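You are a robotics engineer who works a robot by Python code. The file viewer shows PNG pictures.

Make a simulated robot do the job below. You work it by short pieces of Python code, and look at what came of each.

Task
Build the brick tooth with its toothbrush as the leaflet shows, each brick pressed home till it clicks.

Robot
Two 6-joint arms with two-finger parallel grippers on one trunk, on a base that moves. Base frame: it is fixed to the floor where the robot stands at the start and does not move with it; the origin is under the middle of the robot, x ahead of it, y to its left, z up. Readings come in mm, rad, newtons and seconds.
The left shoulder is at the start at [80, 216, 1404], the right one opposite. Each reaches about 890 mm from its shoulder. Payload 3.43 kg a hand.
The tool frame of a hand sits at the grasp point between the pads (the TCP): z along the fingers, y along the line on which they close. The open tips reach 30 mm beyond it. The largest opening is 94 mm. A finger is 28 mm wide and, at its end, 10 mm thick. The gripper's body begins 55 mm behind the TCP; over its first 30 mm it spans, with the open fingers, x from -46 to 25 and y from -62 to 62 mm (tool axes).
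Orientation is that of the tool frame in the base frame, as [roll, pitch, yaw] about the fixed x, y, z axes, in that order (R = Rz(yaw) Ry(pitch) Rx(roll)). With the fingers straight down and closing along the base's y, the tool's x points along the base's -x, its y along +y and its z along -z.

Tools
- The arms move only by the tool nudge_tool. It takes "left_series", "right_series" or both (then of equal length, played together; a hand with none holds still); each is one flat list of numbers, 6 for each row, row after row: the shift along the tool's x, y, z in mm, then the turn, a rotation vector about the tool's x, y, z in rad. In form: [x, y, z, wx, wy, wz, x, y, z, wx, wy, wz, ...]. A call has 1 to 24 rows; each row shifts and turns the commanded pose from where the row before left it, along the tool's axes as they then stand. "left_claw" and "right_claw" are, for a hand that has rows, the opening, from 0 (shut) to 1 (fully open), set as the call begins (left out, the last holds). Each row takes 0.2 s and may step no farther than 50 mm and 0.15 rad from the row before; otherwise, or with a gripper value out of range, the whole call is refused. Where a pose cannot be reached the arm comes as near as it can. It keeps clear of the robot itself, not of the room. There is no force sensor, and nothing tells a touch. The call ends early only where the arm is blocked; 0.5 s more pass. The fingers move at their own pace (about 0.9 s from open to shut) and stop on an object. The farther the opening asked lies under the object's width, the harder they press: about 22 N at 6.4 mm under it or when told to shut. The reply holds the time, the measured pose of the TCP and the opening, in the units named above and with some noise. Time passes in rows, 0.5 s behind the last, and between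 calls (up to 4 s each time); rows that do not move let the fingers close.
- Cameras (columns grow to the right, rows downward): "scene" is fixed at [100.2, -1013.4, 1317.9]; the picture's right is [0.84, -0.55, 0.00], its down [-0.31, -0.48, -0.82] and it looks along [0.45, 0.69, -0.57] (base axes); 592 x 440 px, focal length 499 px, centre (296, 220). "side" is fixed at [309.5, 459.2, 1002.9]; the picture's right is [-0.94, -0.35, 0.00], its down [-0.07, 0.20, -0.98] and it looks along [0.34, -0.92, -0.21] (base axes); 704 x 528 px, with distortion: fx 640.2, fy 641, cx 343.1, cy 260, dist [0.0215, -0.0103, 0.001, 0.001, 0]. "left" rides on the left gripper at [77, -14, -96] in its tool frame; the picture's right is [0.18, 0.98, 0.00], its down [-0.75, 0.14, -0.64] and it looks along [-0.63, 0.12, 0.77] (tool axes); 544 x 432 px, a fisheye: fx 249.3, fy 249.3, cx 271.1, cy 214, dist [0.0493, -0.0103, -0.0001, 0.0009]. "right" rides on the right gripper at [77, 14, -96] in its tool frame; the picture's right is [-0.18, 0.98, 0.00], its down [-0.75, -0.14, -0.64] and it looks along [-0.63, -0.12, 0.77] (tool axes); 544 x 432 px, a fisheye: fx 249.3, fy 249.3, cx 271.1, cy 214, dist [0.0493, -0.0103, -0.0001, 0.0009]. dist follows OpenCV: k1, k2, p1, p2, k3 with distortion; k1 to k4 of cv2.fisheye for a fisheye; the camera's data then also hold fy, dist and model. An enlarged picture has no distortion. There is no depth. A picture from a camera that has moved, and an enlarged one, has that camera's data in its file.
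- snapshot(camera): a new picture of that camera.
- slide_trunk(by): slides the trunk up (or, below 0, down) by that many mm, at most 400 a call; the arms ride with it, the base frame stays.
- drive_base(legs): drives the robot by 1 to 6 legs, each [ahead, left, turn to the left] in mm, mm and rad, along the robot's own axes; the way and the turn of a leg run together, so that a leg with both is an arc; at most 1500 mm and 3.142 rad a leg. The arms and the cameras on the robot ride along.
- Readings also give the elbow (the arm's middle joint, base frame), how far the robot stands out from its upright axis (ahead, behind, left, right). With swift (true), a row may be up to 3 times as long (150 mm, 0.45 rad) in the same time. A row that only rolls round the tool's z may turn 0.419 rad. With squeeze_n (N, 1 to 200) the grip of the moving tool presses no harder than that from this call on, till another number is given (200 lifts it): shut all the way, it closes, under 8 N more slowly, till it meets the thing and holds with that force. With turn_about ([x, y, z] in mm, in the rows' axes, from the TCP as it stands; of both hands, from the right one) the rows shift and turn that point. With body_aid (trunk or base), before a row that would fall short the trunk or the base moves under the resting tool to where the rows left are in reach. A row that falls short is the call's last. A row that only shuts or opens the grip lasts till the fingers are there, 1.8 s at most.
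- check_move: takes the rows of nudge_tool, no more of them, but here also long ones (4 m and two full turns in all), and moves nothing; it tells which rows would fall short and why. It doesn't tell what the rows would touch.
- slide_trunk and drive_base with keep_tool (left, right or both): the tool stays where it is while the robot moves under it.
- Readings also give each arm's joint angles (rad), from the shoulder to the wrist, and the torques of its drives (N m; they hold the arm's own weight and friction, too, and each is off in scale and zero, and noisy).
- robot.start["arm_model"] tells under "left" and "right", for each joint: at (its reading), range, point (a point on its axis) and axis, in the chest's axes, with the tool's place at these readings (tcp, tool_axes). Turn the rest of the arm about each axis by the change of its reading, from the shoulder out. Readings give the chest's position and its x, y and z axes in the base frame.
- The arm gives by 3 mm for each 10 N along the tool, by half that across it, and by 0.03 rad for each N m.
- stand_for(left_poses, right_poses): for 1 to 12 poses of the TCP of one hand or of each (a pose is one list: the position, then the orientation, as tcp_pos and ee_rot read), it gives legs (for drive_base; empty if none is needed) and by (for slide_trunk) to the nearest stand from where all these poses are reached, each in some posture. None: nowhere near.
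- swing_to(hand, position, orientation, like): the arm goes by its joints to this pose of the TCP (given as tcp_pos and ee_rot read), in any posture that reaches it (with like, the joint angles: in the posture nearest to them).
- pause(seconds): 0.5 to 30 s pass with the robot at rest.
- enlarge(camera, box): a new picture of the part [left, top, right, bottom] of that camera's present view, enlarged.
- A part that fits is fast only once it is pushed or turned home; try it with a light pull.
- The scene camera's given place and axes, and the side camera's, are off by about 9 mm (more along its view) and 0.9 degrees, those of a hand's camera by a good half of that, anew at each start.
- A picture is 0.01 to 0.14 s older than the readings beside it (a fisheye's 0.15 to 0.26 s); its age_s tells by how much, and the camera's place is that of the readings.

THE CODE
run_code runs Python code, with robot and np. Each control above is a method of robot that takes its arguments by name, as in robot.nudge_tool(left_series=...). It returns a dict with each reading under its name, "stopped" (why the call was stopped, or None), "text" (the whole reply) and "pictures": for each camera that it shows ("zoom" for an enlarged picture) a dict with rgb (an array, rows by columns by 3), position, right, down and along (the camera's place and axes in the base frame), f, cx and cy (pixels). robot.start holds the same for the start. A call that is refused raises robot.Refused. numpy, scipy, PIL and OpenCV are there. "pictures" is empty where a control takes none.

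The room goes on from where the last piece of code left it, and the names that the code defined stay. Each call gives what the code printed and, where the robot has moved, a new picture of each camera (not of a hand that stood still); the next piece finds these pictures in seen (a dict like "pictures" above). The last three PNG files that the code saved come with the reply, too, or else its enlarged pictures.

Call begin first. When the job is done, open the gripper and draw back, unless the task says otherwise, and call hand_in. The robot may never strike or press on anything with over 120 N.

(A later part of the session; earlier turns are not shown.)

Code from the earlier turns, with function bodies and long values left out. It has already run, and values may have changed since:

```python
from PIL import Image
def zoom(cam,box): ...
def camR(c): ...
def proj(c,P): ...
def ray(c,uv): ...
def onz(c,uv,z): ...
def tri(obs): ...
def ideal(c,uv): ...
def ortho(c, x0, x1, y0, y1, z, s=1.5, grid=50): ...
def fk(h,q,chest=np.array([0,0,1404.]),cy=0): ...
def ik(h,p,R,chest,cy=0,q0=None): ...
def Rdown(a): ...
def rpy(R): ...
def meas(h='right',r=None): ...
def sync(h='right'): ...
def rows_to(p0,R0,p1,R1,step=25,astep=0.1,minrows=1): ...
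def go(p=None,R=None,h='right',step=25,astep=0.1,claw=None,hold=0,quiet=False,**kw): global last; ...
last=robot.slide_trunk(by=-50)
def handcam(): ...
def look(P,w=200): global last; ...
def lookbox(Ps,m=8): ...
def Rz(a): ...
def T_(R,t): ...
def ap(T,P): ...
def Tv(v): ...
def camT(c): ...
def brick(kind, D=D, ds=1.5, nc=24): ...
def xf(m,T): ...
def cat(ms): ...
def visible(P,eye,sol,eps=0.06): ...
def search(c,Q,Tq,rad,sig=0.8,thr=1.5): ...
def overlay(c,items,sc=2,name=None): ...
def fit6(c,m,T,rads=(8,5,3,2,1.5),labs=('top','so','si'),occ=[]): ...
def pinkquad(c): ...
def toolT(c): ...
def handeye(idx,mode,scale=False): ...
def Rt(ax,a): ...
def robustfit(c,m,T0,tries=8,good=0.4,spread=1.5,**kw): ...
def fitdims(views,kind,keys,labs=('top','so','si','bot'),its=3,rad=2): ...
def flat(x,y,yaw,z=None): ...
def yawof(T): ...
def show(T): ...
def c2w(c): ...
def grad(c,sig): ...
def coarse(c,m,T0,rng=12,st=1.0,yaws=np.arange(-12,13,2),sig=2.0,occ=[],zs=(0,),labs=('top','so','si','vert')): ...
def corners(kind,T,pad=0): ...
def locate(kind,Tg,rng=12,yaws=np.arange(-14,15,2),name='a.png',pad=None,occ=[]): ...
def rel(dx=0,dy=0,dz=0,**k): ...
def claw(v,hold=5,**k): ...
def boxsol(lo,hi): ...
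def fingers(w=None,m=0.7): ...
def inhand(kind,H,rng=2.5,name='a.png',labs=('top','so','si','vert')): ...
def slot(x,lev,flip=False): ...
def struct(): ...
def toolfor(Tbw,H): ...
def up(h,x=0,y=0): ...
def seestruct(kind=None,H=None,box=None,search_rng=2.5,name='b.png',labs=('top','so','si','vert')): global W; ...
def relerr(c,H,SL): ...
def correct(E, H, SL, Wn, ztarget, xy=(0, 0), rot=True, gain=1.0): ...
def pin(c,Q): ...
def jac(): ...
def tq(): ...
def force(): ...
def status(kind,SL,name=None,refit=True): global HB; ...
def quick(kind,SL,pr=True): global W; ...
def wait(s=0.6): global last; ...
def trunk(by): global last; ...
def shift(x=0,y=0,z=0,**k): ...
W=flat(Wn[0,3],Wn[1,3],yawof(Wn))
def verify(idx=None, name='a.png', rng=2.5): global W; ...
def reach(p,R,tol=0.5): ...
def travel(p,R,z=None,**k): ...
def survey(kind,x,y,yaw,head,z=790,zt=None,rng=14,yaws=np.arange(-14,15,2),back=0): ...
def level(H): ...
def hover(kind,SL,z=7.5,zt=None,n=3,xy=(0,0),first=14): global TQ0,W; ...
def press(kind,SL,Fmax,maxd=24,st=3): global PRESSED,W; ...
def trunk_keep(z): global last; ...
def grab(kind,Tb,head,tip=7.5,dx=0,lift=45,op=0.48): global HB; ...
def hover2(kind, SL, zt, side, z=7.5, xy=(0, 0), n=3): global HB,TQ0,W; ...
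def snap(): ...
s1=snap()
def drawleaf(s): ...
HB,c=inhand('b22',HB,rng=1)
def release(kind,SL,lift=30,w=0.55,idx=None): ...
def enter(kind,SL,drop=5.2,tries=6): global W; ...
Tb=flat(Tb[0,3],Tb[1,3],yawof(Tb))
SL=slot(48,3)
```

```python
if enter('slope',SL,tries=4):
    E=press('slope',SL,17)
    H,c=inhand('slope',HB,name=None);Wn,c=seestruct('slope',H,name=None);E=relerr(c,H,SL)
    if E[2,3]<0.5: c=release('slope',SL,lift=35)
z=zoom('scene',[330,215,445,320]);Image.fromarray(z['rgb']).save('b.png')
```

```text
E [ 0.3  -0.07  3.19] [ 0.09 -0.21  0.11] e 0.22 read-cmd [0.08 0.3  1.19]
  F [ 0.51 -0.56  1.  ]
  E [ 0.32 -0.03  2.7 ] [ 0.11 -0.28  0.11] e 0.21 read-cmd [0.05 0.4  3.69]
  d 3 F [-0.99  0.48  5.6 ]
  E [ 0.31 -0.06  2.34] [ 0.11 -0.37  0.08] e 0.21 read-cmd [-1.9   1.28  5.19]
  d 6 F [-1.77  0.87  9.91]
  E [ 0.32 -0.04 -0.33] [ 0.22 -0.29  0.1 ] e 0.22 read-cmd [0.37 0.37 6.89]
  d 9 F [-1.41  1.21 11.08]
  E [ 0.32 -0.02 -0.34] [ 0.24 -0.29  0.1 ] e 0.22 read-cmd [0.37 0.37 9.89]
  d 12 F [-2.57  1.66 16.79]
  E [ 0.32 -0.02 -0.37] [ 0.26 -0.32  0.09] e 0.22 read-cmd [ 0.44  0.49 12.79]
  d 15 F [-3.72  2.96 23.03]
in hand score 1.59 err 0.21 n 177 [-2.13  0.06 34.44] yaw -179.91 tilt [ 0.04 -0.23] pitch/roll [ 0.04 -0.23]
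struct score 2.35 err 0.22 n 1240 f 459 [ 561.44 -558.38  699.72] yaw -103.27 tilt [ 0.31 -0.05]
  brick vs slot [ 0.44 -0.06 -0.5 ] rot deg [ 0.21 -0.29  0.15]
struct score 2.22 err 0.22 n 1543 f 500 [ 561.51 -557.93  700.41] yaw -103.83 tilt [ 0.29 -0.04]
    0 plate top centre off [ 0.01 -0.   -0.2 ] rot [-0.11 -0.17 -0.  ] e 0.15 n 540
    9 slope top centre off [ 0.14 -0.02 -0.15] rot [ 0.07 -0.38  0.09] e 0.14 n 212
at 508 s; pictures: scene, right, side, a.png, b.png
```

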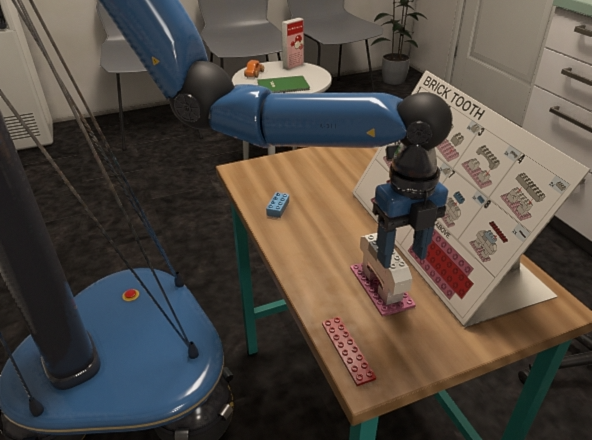

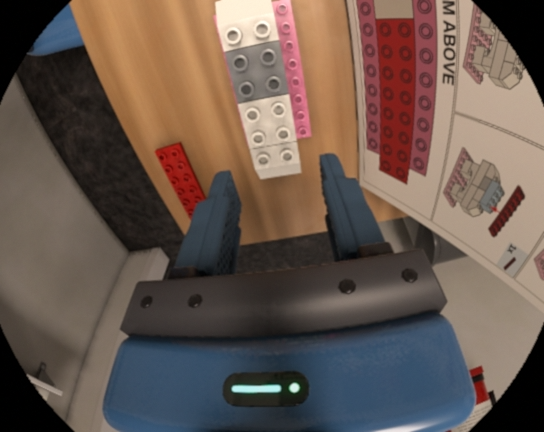

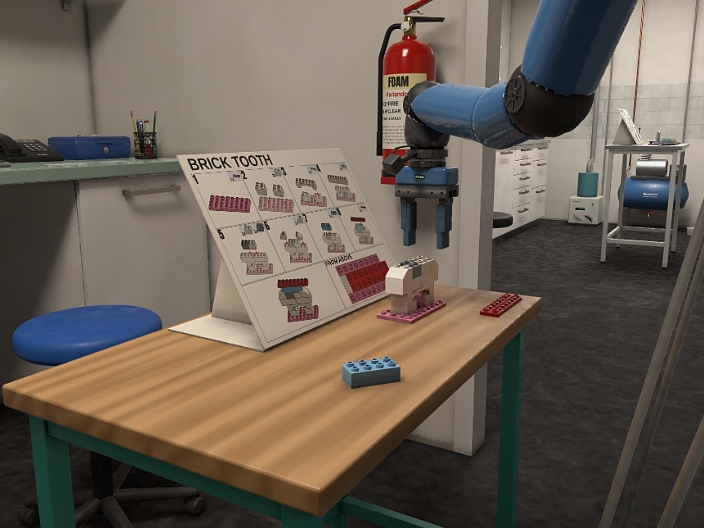

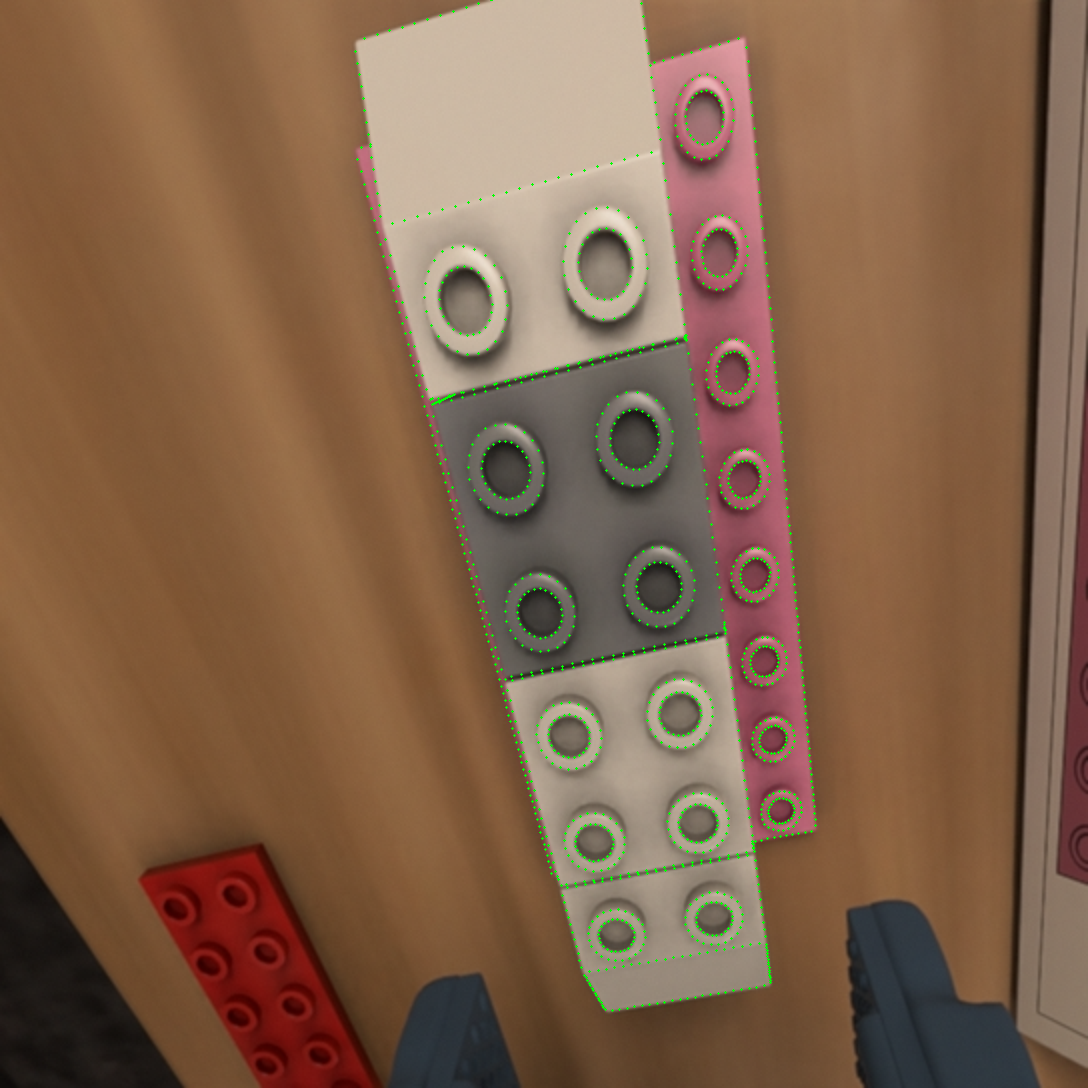

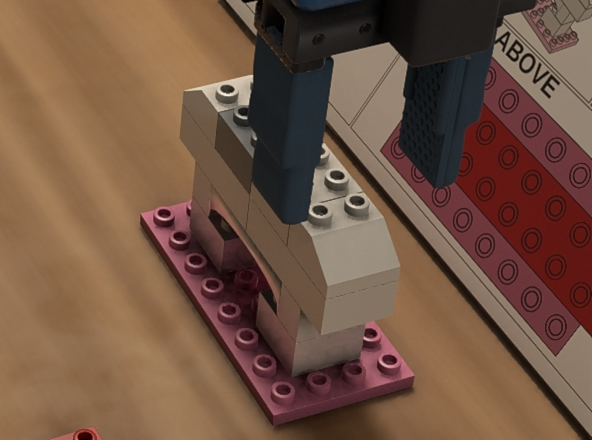

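```python
print(onz(s1,[(215/2,58/2),(166/2,55/2),(261/2,61/2)],723.5))
Tb=survey('b24',537,-247,48,50,zt=850,yaws=np.arange(-24,25,2))
```

```text
[[ 538.23 -246.02  723.5 ]
 [ 518.41 -262.38  723.5 ]
 [ 554.69 -231.66  723.5 ]]
b24 score 1.93 err 0.13 n 532 [ 536.5  -246.58  700.02] yaw 39.87 tilt [0.14 0.  ]
at 514 s; pictures: scene, right, side, a.png
```

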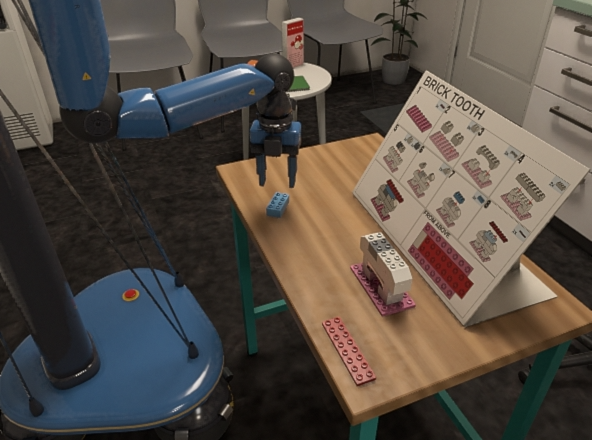

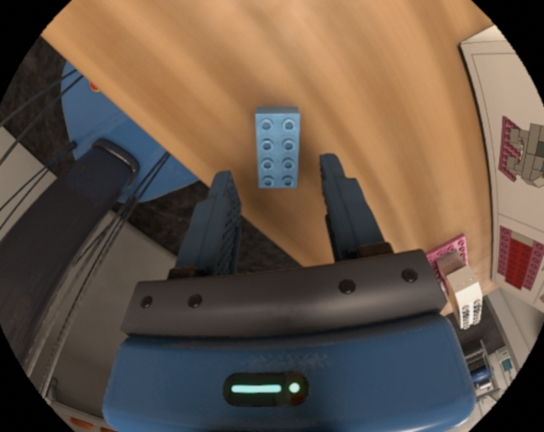

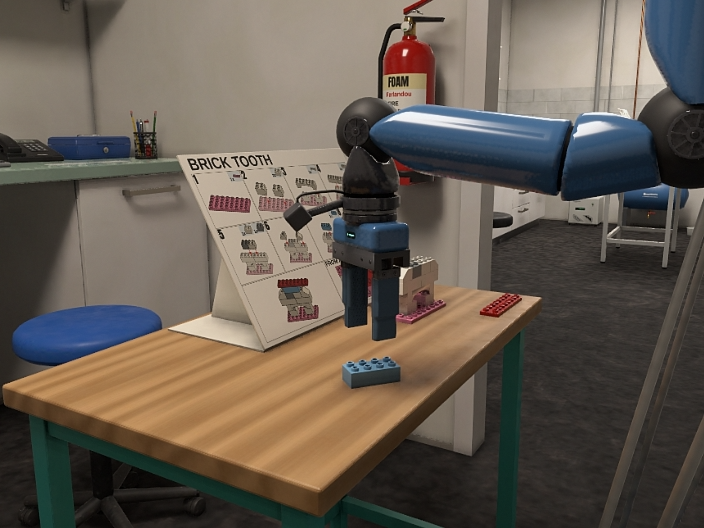

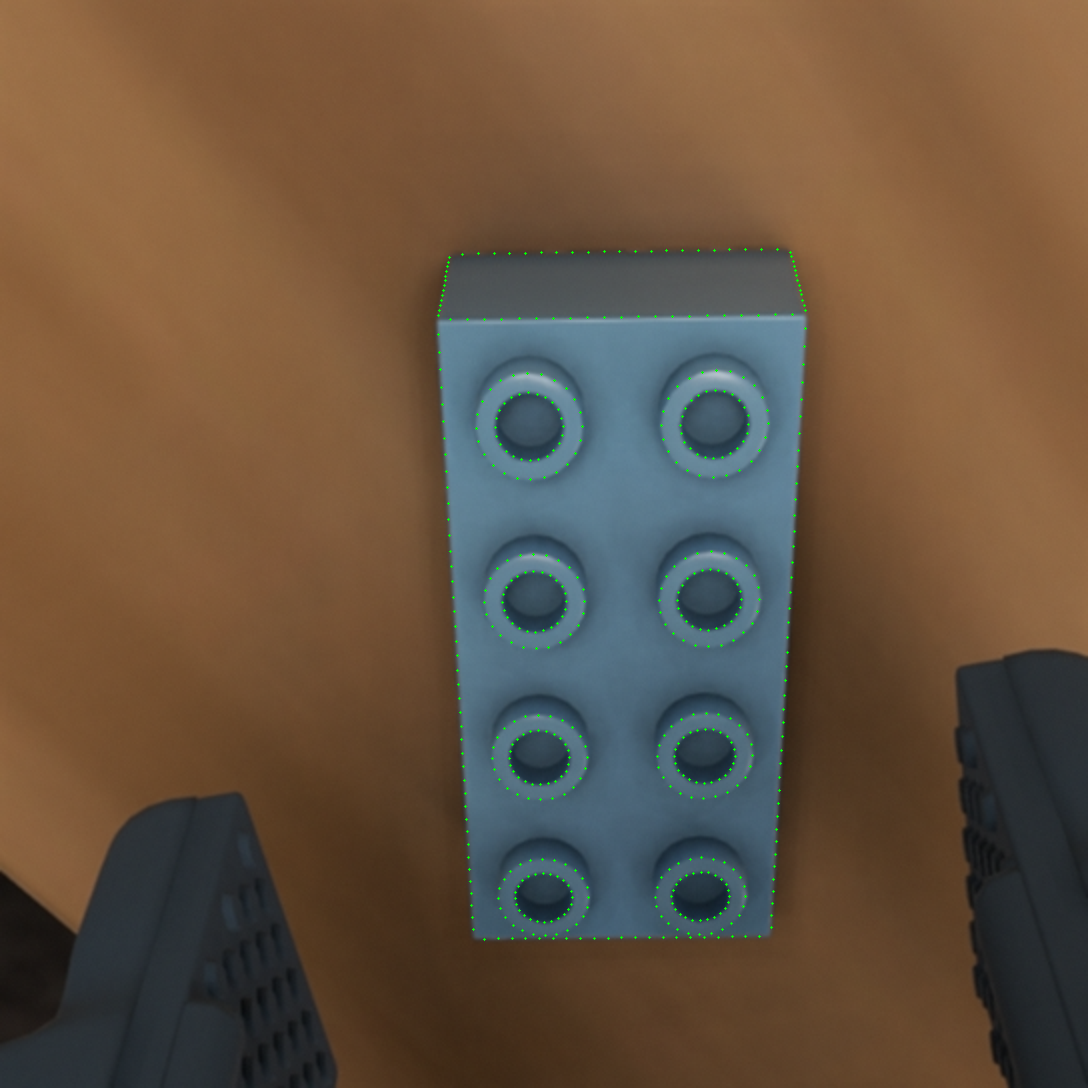

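```python
grab('b24',Tb,45,tip=6,lift=50)
SL=slot(0,4)
p,R=toolfor(W@SL@up(22),HB);travel(p,R,865)
HB,c=inhand('b24',HB,rng=1)
hover('b24',SL,xy=(0.15,0))
```

```text
b24 score 2.20 err 0.15 n 534 [ 535.55 -247.03  700.06] yaw -140.08 tilt [0.07 0.06]
   grip point in tool [-1.8   2.16 69.75] yaw 0.17
b24 score 2.04 err 0.18 n 529 [ 536.41 -247.68  700.71] yaw -139.96 tilt [0.03 0.15]
   grip point in tool [-0.29 -1.   39.82] yaw 0.11
b24 score 1.98 err 0.19 n 530 [ 536.35 -248.04  700.34] yaw -140.03 tilt [-0.04  0.17]
   before closing [ 0.54 -0.69 36.3 ] yaw 179.62 tilt [ 0.19 -0.51]
   width 30.6
in hand score 1.54 err 0.22 n 484 [ 0.14  0.24 35.83] yaw -179.72 tilt [ 0.35 -0.5 ] pitch/roll [ 0.35 -0.5 ]
   width 30.6
in hand score 1.72 err 0.19 n 483 [ 0.19  0.24 35.74] yaw -179.72 tilt [ 0.33 -0.48] pitch/roll [ 0.33 -0.48]
struct score 2.41 err 0.16 n 755 f 580 [ 561.77 -557.41  700.35] yaw -103.82 tilt [ 0.21 -0.05]
  brick vs slot [ 0.14  0.17 16.36] rot deg [ 0.08  0.28 -0.13]
right at [ 563.9 -558.4  827.9] err [ 2.57 -0.13  0.4 ] rot err mrad [0.96 3.73 4.37] w 30.6 chest 1356.3
  E [-0.01  0.5   9.12] [-0.12 -0.2   0.36] e 0.17 read-cmd [-0.58  2.5   0.5 ]
right at [ 562.2 -558.1  826.9] err [1.5  0.31 1.02] rot err mrad [ 5.39  2.77 -0.27] w 30.6 chest 1356.3
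  E [ 0.42 -0.44  7.71] [ 0.03  0.26 -0.14] e 0.17 read-cmd [-0.66  1.38  1.02]
  E [-0.08  0.13  7.22] [ 0.03  0.26 -0.14] e 0.16 read-cmd [-0.92  1.48 -0.47]
  E [-0.09  0.11  7.22] [ 0.03  0.26 -0.14] e 0.17 read-cmd [-0.99  1.52 -0.57]
at 537 s; pictures: scene, right, side, a.png, b.png
```

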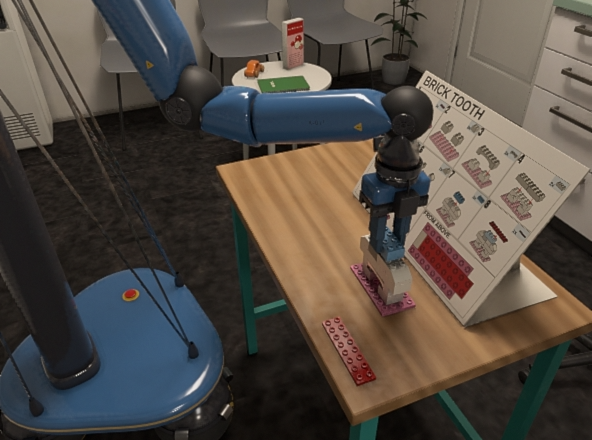

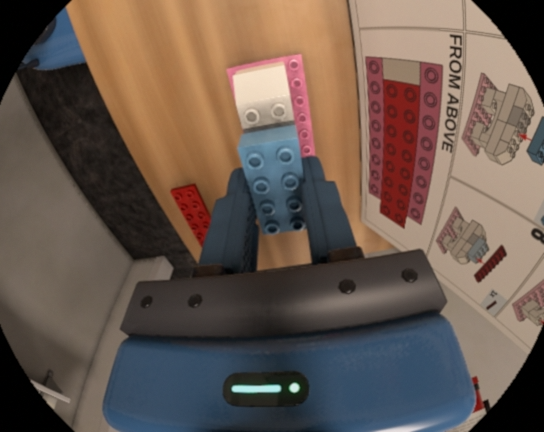

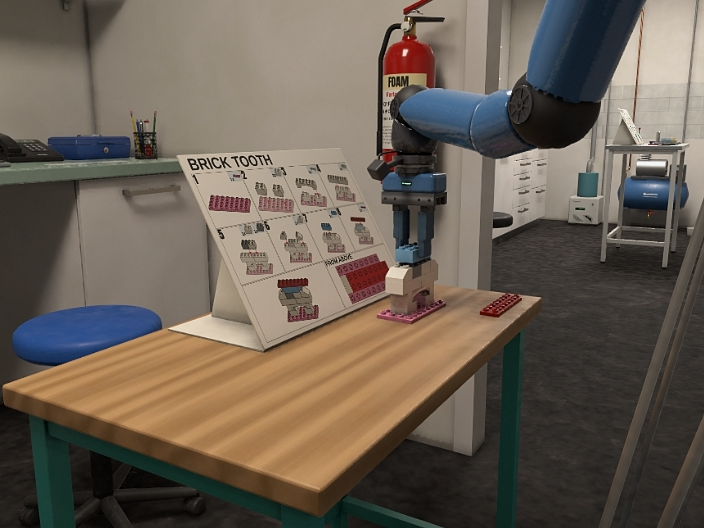

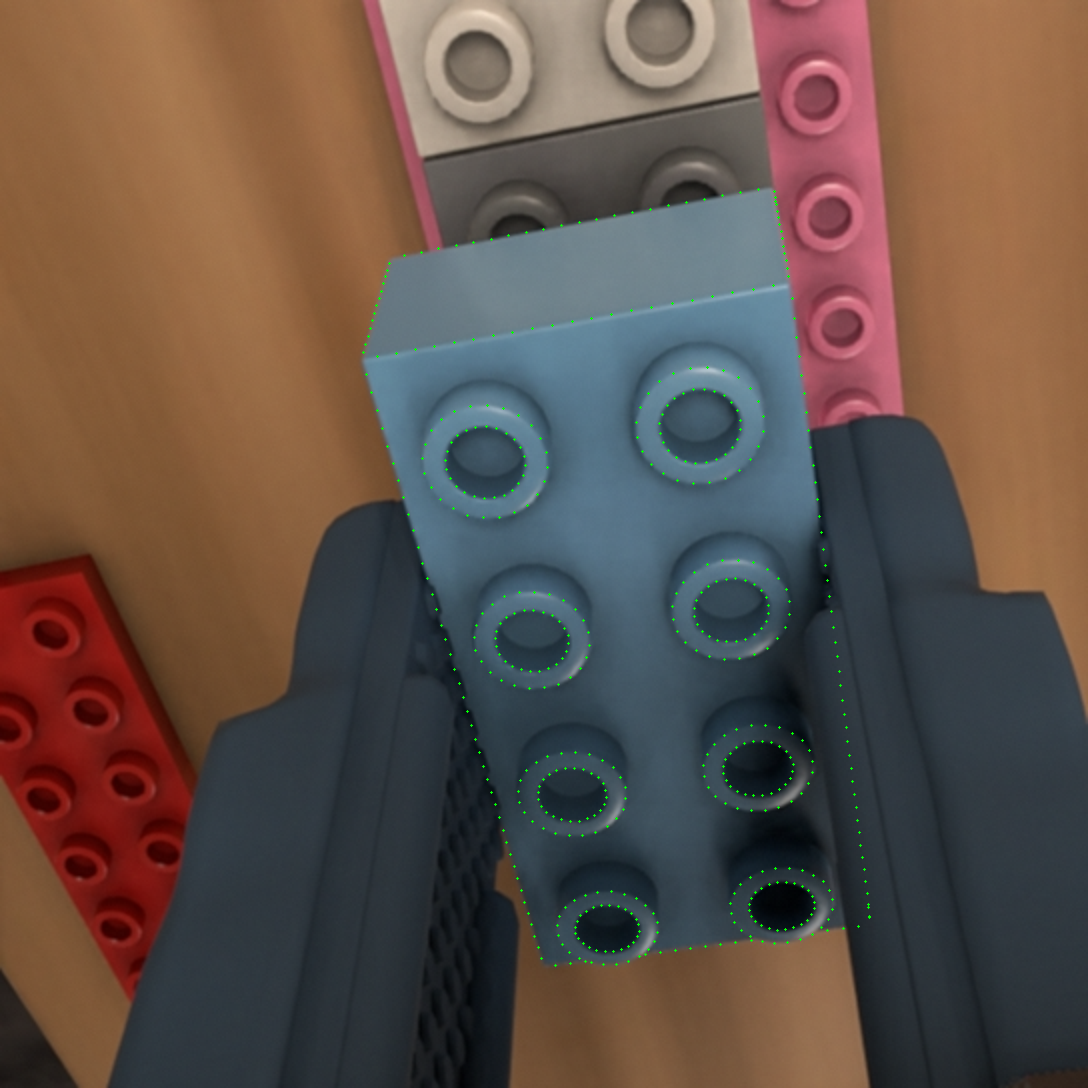

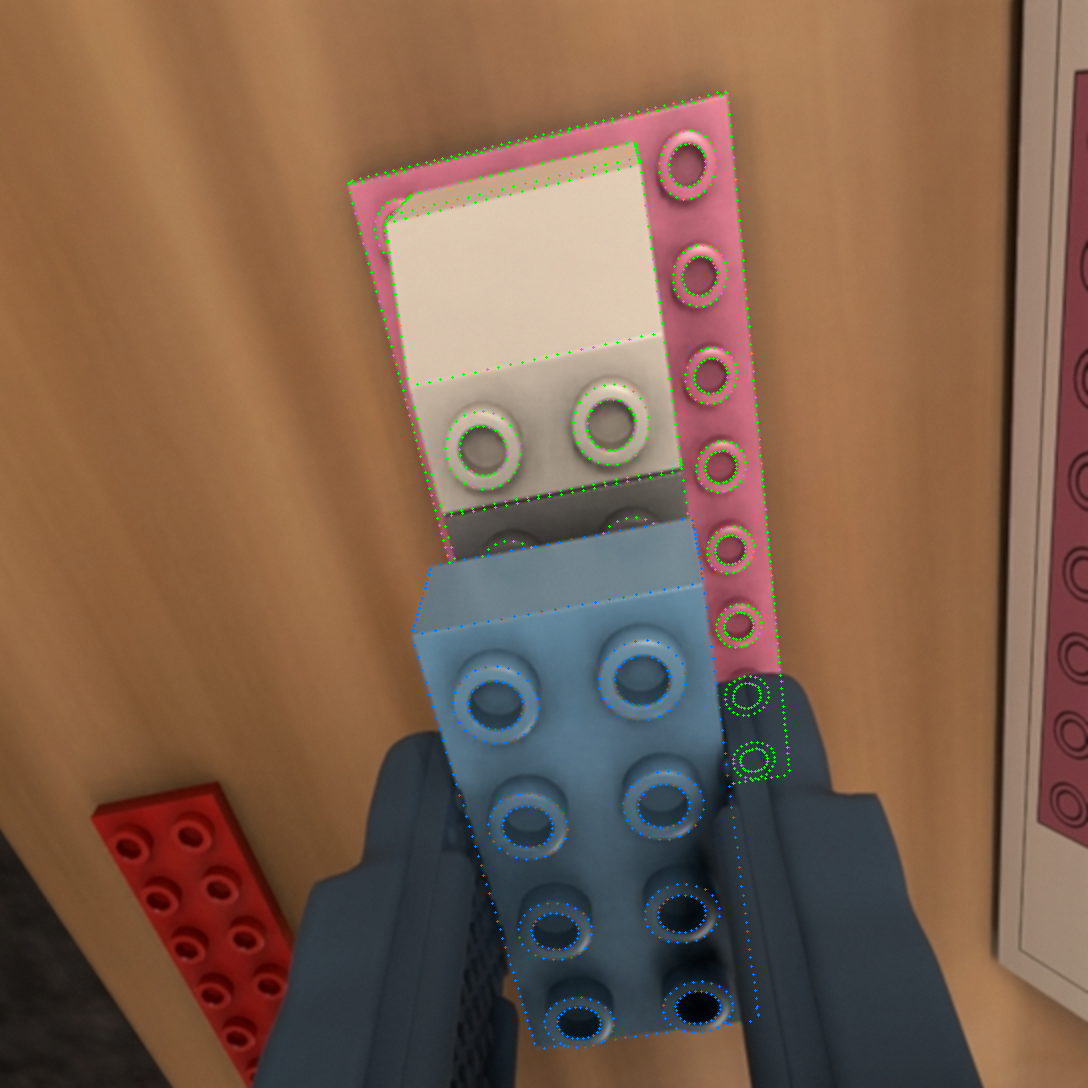

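```python
if enter('b24',SL,tries=4):
    E=press('b24',SL,24,maxd=21)
    H,c=inhand('b24',HB,name=None);Wn,c=seestruct('b24',H,name=None);E=relerr(c,H,SL)
z=zoom('side',[355,228,485,330]);z=zoom('scene',[330,210,445,320])
```

```text
E [0.11 0.08 3.86] [ 0.12  0.18 -0.03] e 0.16 read-cmd [-1.05  1.13  0.96]
  F [ 1.15 -0.83  2.44]
  E [0.09 0.11 3.39] [ 0.19  0.02 -0.06] e 0.16 read-cmd [-2.66  0.52  3.36]
  d 3 F [-0.01 -0.15  7.53]
  E [0.09 0.12 3.22] [ 0.23 -0.04 -0.06] e 0.17 read-cmd [-2.66  0.53  6.26]
  d 6 F [-0.64  0.4  11.74]
  E [0.09 0.13 2.93] [ 0.28 -0.05 -0.06] e 0.17 read-cmd [-2.66  0.53  8.96]
  d 9 F [-1.61  1.25 17.81]
  E [0.15 0.13 0.06] [ 0.29 -0.03 -0.08] e 0.17 read-cmd [-1.57  0.28 10.16]
  d 12 F [-2.01  1.82 17.63]
  E [ 0.15  0.16 -0.06] [ 0.43 -0.02 -0.08] e 0.17 read-cmd [-1.57  0.28 13.16]
  d 15 F [-1.53  3.85 22.78]
  E [ 0.24  0.2  -0.68] [ 0.57 -0.11 -0.1 ] e 0.16 read-cmd [-1.95  1.42 15.26]
  d 18 F [-2.43  5.17 29.6 ]
in hand score 1.55 err 0.18 n 488 [ 0.26  0.08 35.08] yaw -179.80 tilt [ 0.24 -0.07] pitch/roll [ 0.24 -0.07]
struct score 2.15 err 0.16 n 727 f 539 [ 562.01 -556.62  699.76] yaw -103.98 tilt [ 0.28 -0.02]
  brick vs slot [ 0.14  0.03 -0.03] rot deg [ 0.15 -0.02 -0.03]
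at 546 s; pictures: scene, right, left, side, 941_zoom.png, 942_zoom.png, 943_zoom.png
```

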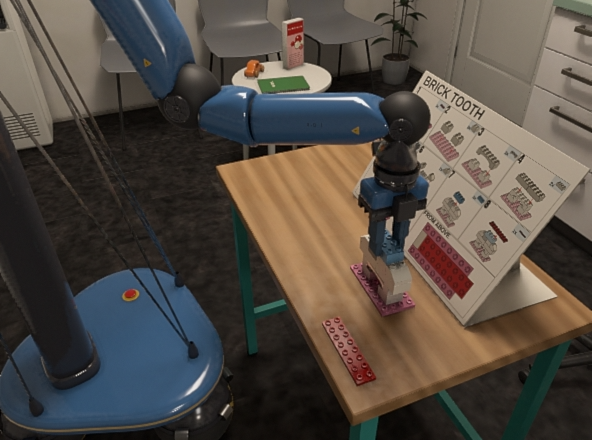

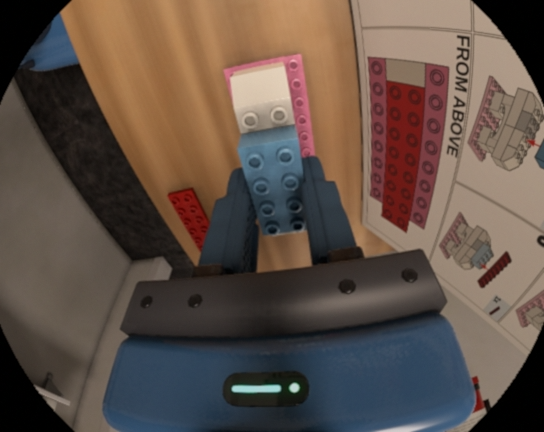

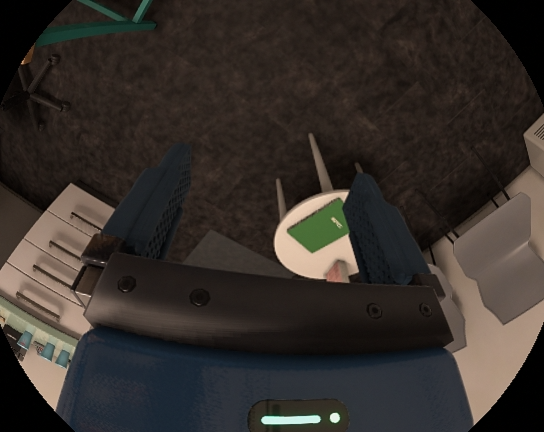

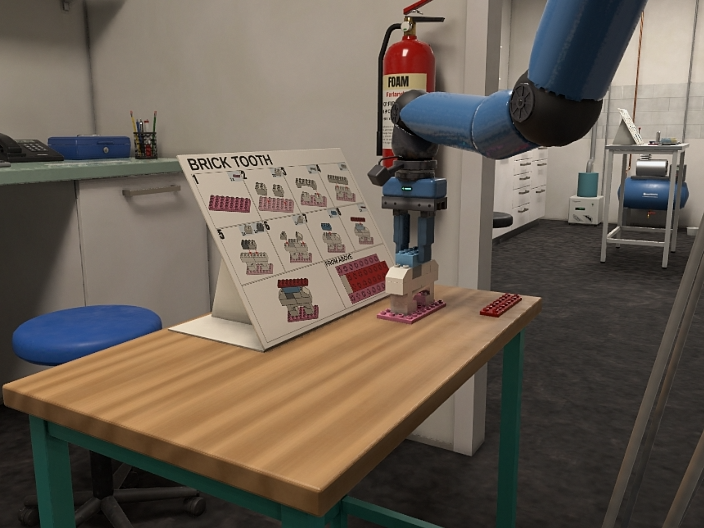

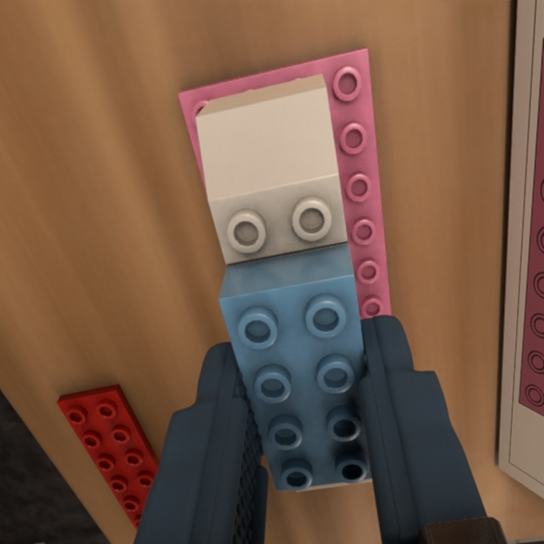

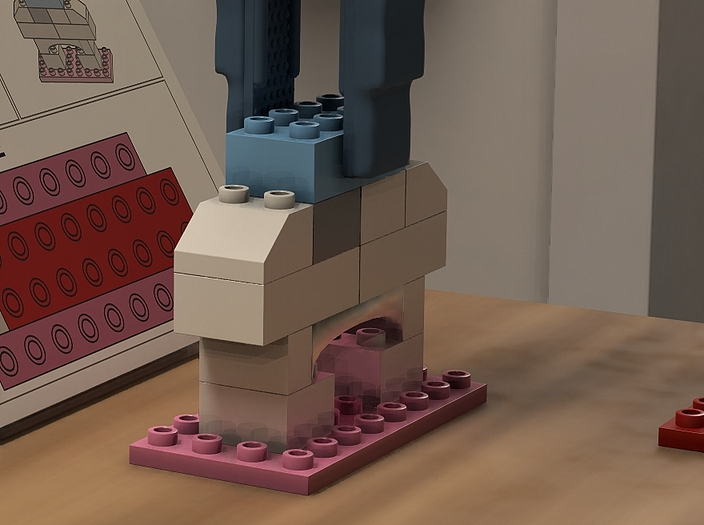

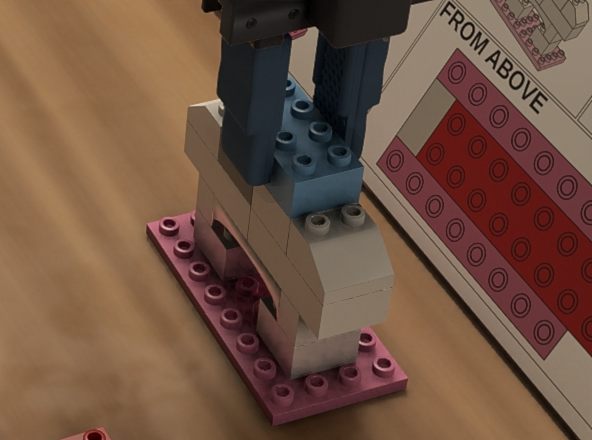

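```python
c=release('b24',SL,lift=35)
Tb=survey('red',424,-625,78,78,z=780,zt=860,back=-10)
```

```text
struct score 2.19 err 0.16 n 1488 f 617 [ 562.42 -556.85  699.93] yaw -103.97 tilt [ 0.29 -0.15]
    0 plate top centre off [ 0.01  0.   -0.17] rot [ 0.31 -0.09  0.03] e 0.13 n 603
    10 b24 top centre off [ 0.06 -0.01 -0.07] rot [ 0.15 -0.06 -0.06] e 0.12 n 536
red score 2.16 err 0.16 n 979 [ 425.49 -635.64  699.78] yaw 77.94 tilt [0.08 0.19]
at 556 s; pictures: scene, right, left, side, a.png
```

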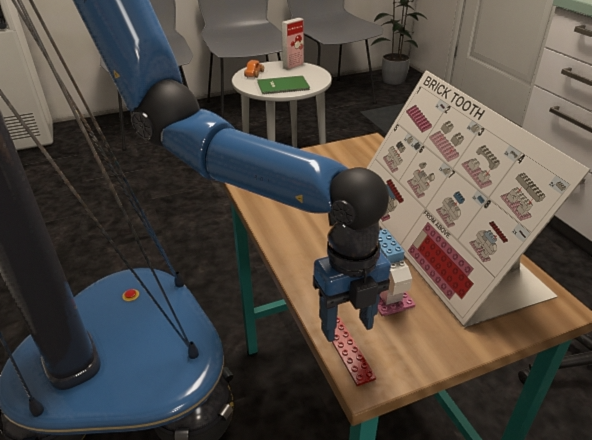

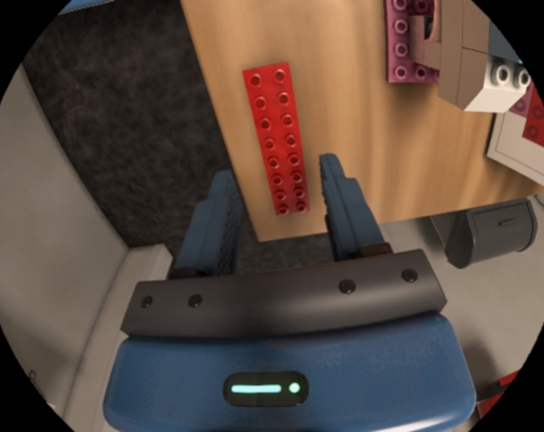

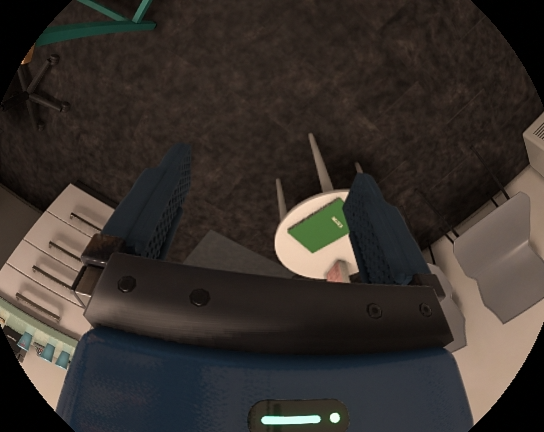

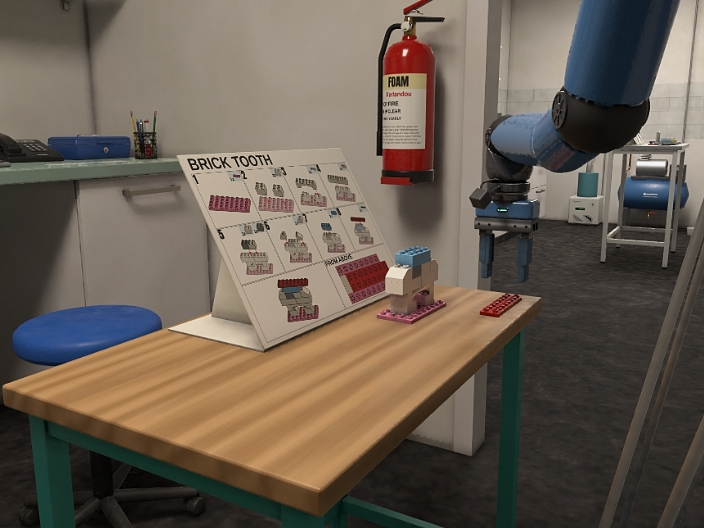

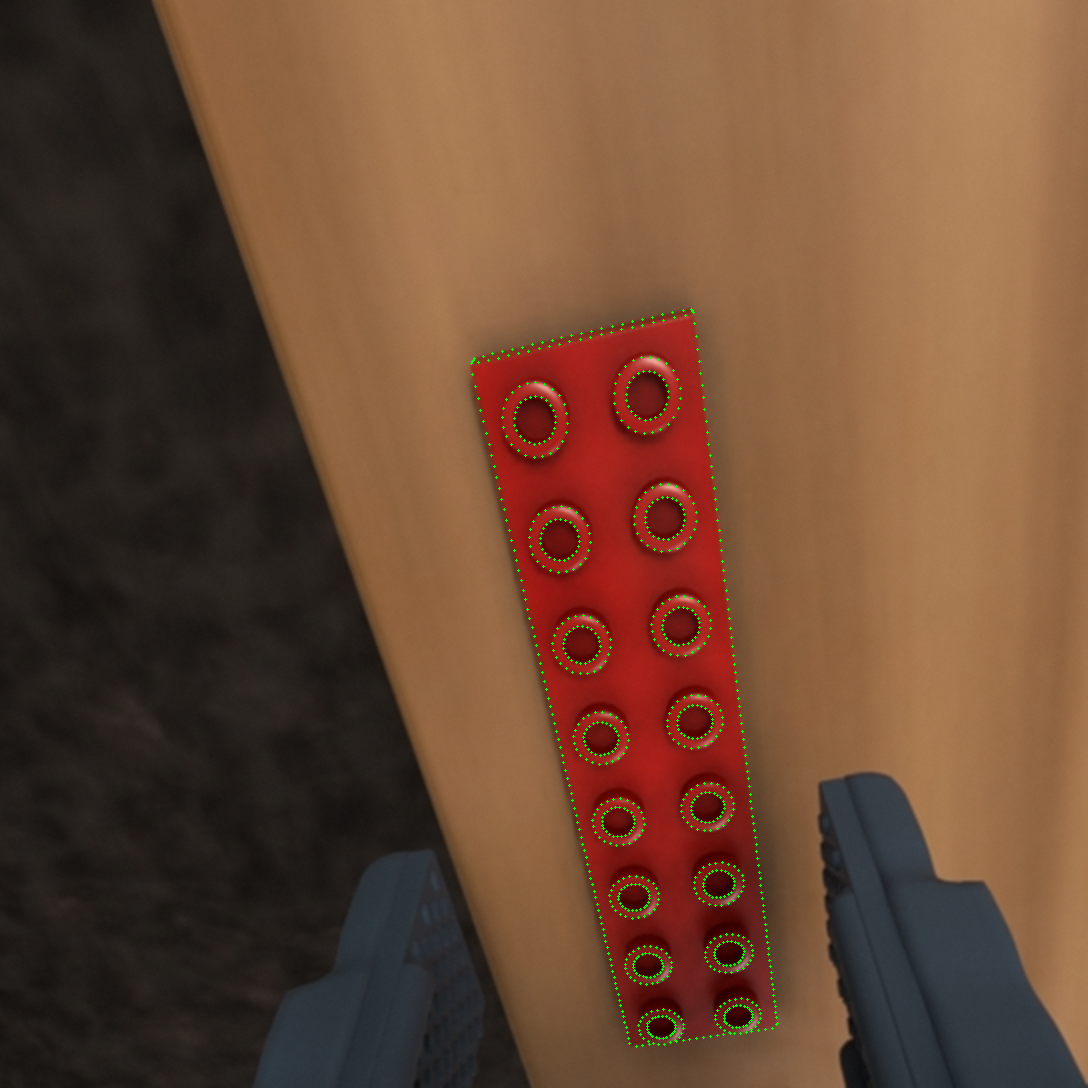

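```python
grab('red',Tb,78,tip=0.7,dx=-16,lift=30)
z=zoom('side',[440,255,550,338]);Image.fromarray(z['rgb']).save('b.png')
```

```text
red score 1.82 err 0.14 n 971 [ 425.47 -636.53  699.62] yaw -102.07 tilt [-0.02  0.18]
   grip point in tool [-2.18  0.13 62.53] yaw 0.39
red score 1.93 err 0.17 n 958 [ 426.35 -636.22  700.43] yaw -102.09 tilt [0.03 0.19]
   grip point in tool [-0.59 -0.85 36.05] yaw -0.11
red score 1.84 err 0.19 n 960 [ 425.42 -636.74  700.2 ] yaw -102.09 tilt [0.07 0.25]
   before closing [-15.33   0.26  31.4 ] yaw 179.89 tilt [0.14 0.05]
   width 31.0
in hand score 1.11 err 0.20 n 796 [-15.36   0.14  31.84] yaw 179.98 tilt [ 0.18 -0.07] pitch/roll [ 0.18 -0.07]
   width 31.0
at 565 s; pictures: scene, right, side, a.png, b.png
```

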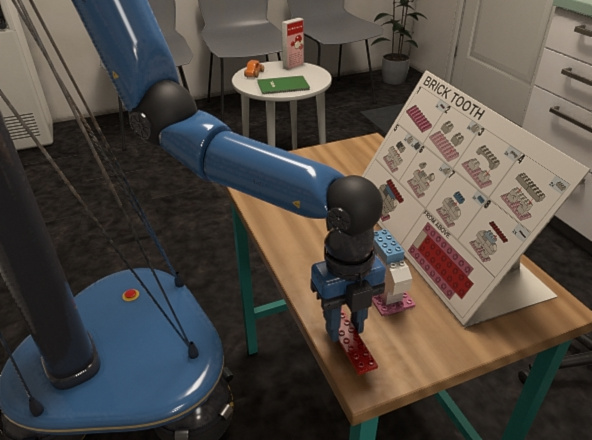

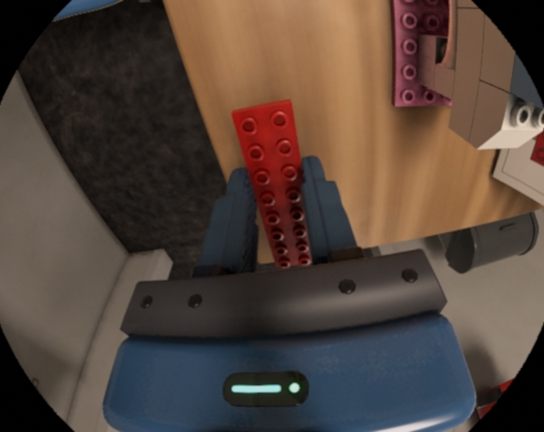

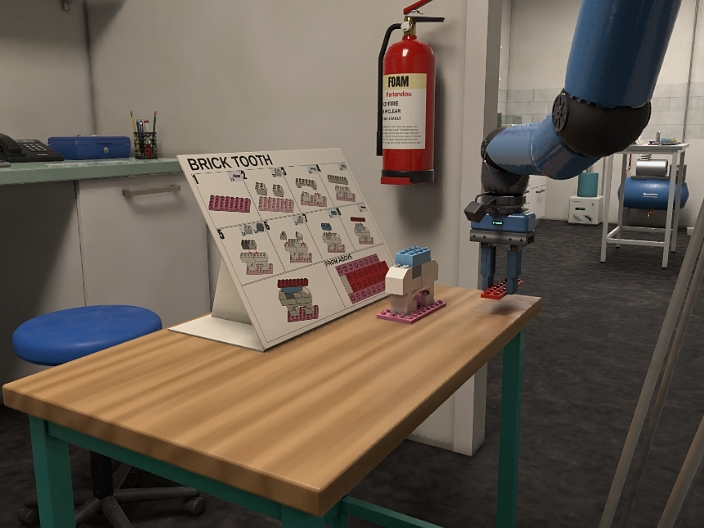

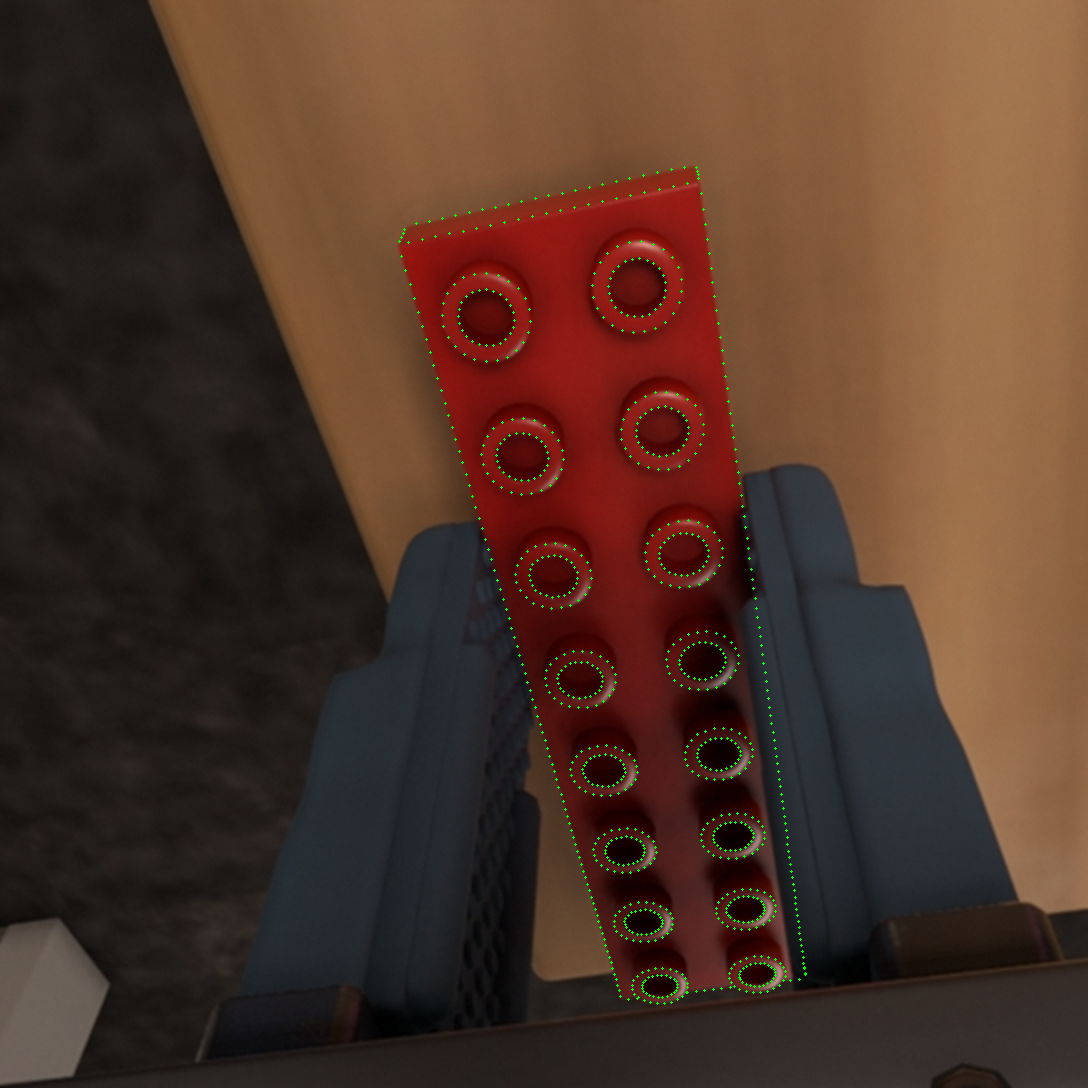

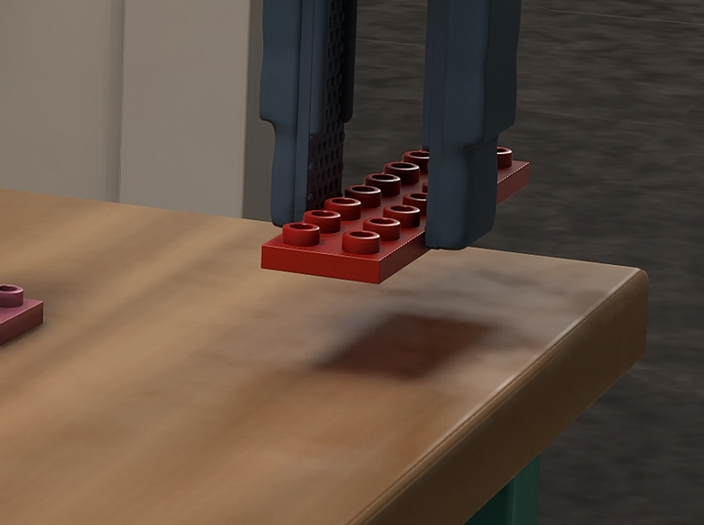

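```python
SL=slot(16,5)
p,R=toolfor(W@SL@up(22),HB);travel(p,R,875)
HB,c=inhand('red',HB,rng=1,name=None)
hover('red',SL,xy=(0.15,0))
z=zoom('side',[355,222,490,328]);Image.fromarray(z['rgb']).save('c.png')
```

```text
in hand score 1.20 err 0.18 n 793 [-15.31   0.15  31.78] yaw 180.00 tilt [ 0.11 -0.12] pitch/roll [ 0.11 -0.12]
struct score 2.25 err 0.15 n 654 f 616 [ 562.25 -556.88  699.9 ] yaw -103.90 tilt [ 0.19 -0.16]
  brick vs slot [-1.54  0.65 16.9 ] rot deg [0.13 0.06 0.2 ]
right at [ 562.8 -557.8  843.7] err [1.61 1.36 1.49] rot err mrad [ 1.84 -1.24 -0.44] w 31.0 chest 1355.1
  E [0.33 0.01 9.86] [ 0.11  0.07 -0.3 ] e 0.15 read-cmd [-1.76  1.43  1.59]
right at [ 561.5 -557.9  843. ] err [0.3  1.04 3.18] rot err mrad [ 3.22 -0.41  3.38] w 31.0 chest 1355.1
  E [-0.11 -0.36  7.04] [0.09 0.01 0.2 ] e 0.16 read-cmd [-1.03  0.26  3.28]
  E [-0.13 -0.37  7.01] [ 0.09 -0.01  0.2 ] e 0.16 read-cmd [-1.16  0.08  3.05]
  E [-0.13 -0.39  7.03] [ 0.09 -0.    0.2 ] e 0.16 read-cmd [-1.23 -0.14  2.89]
at 578 s; pictures: scene, right, side, b.png, c.png
```

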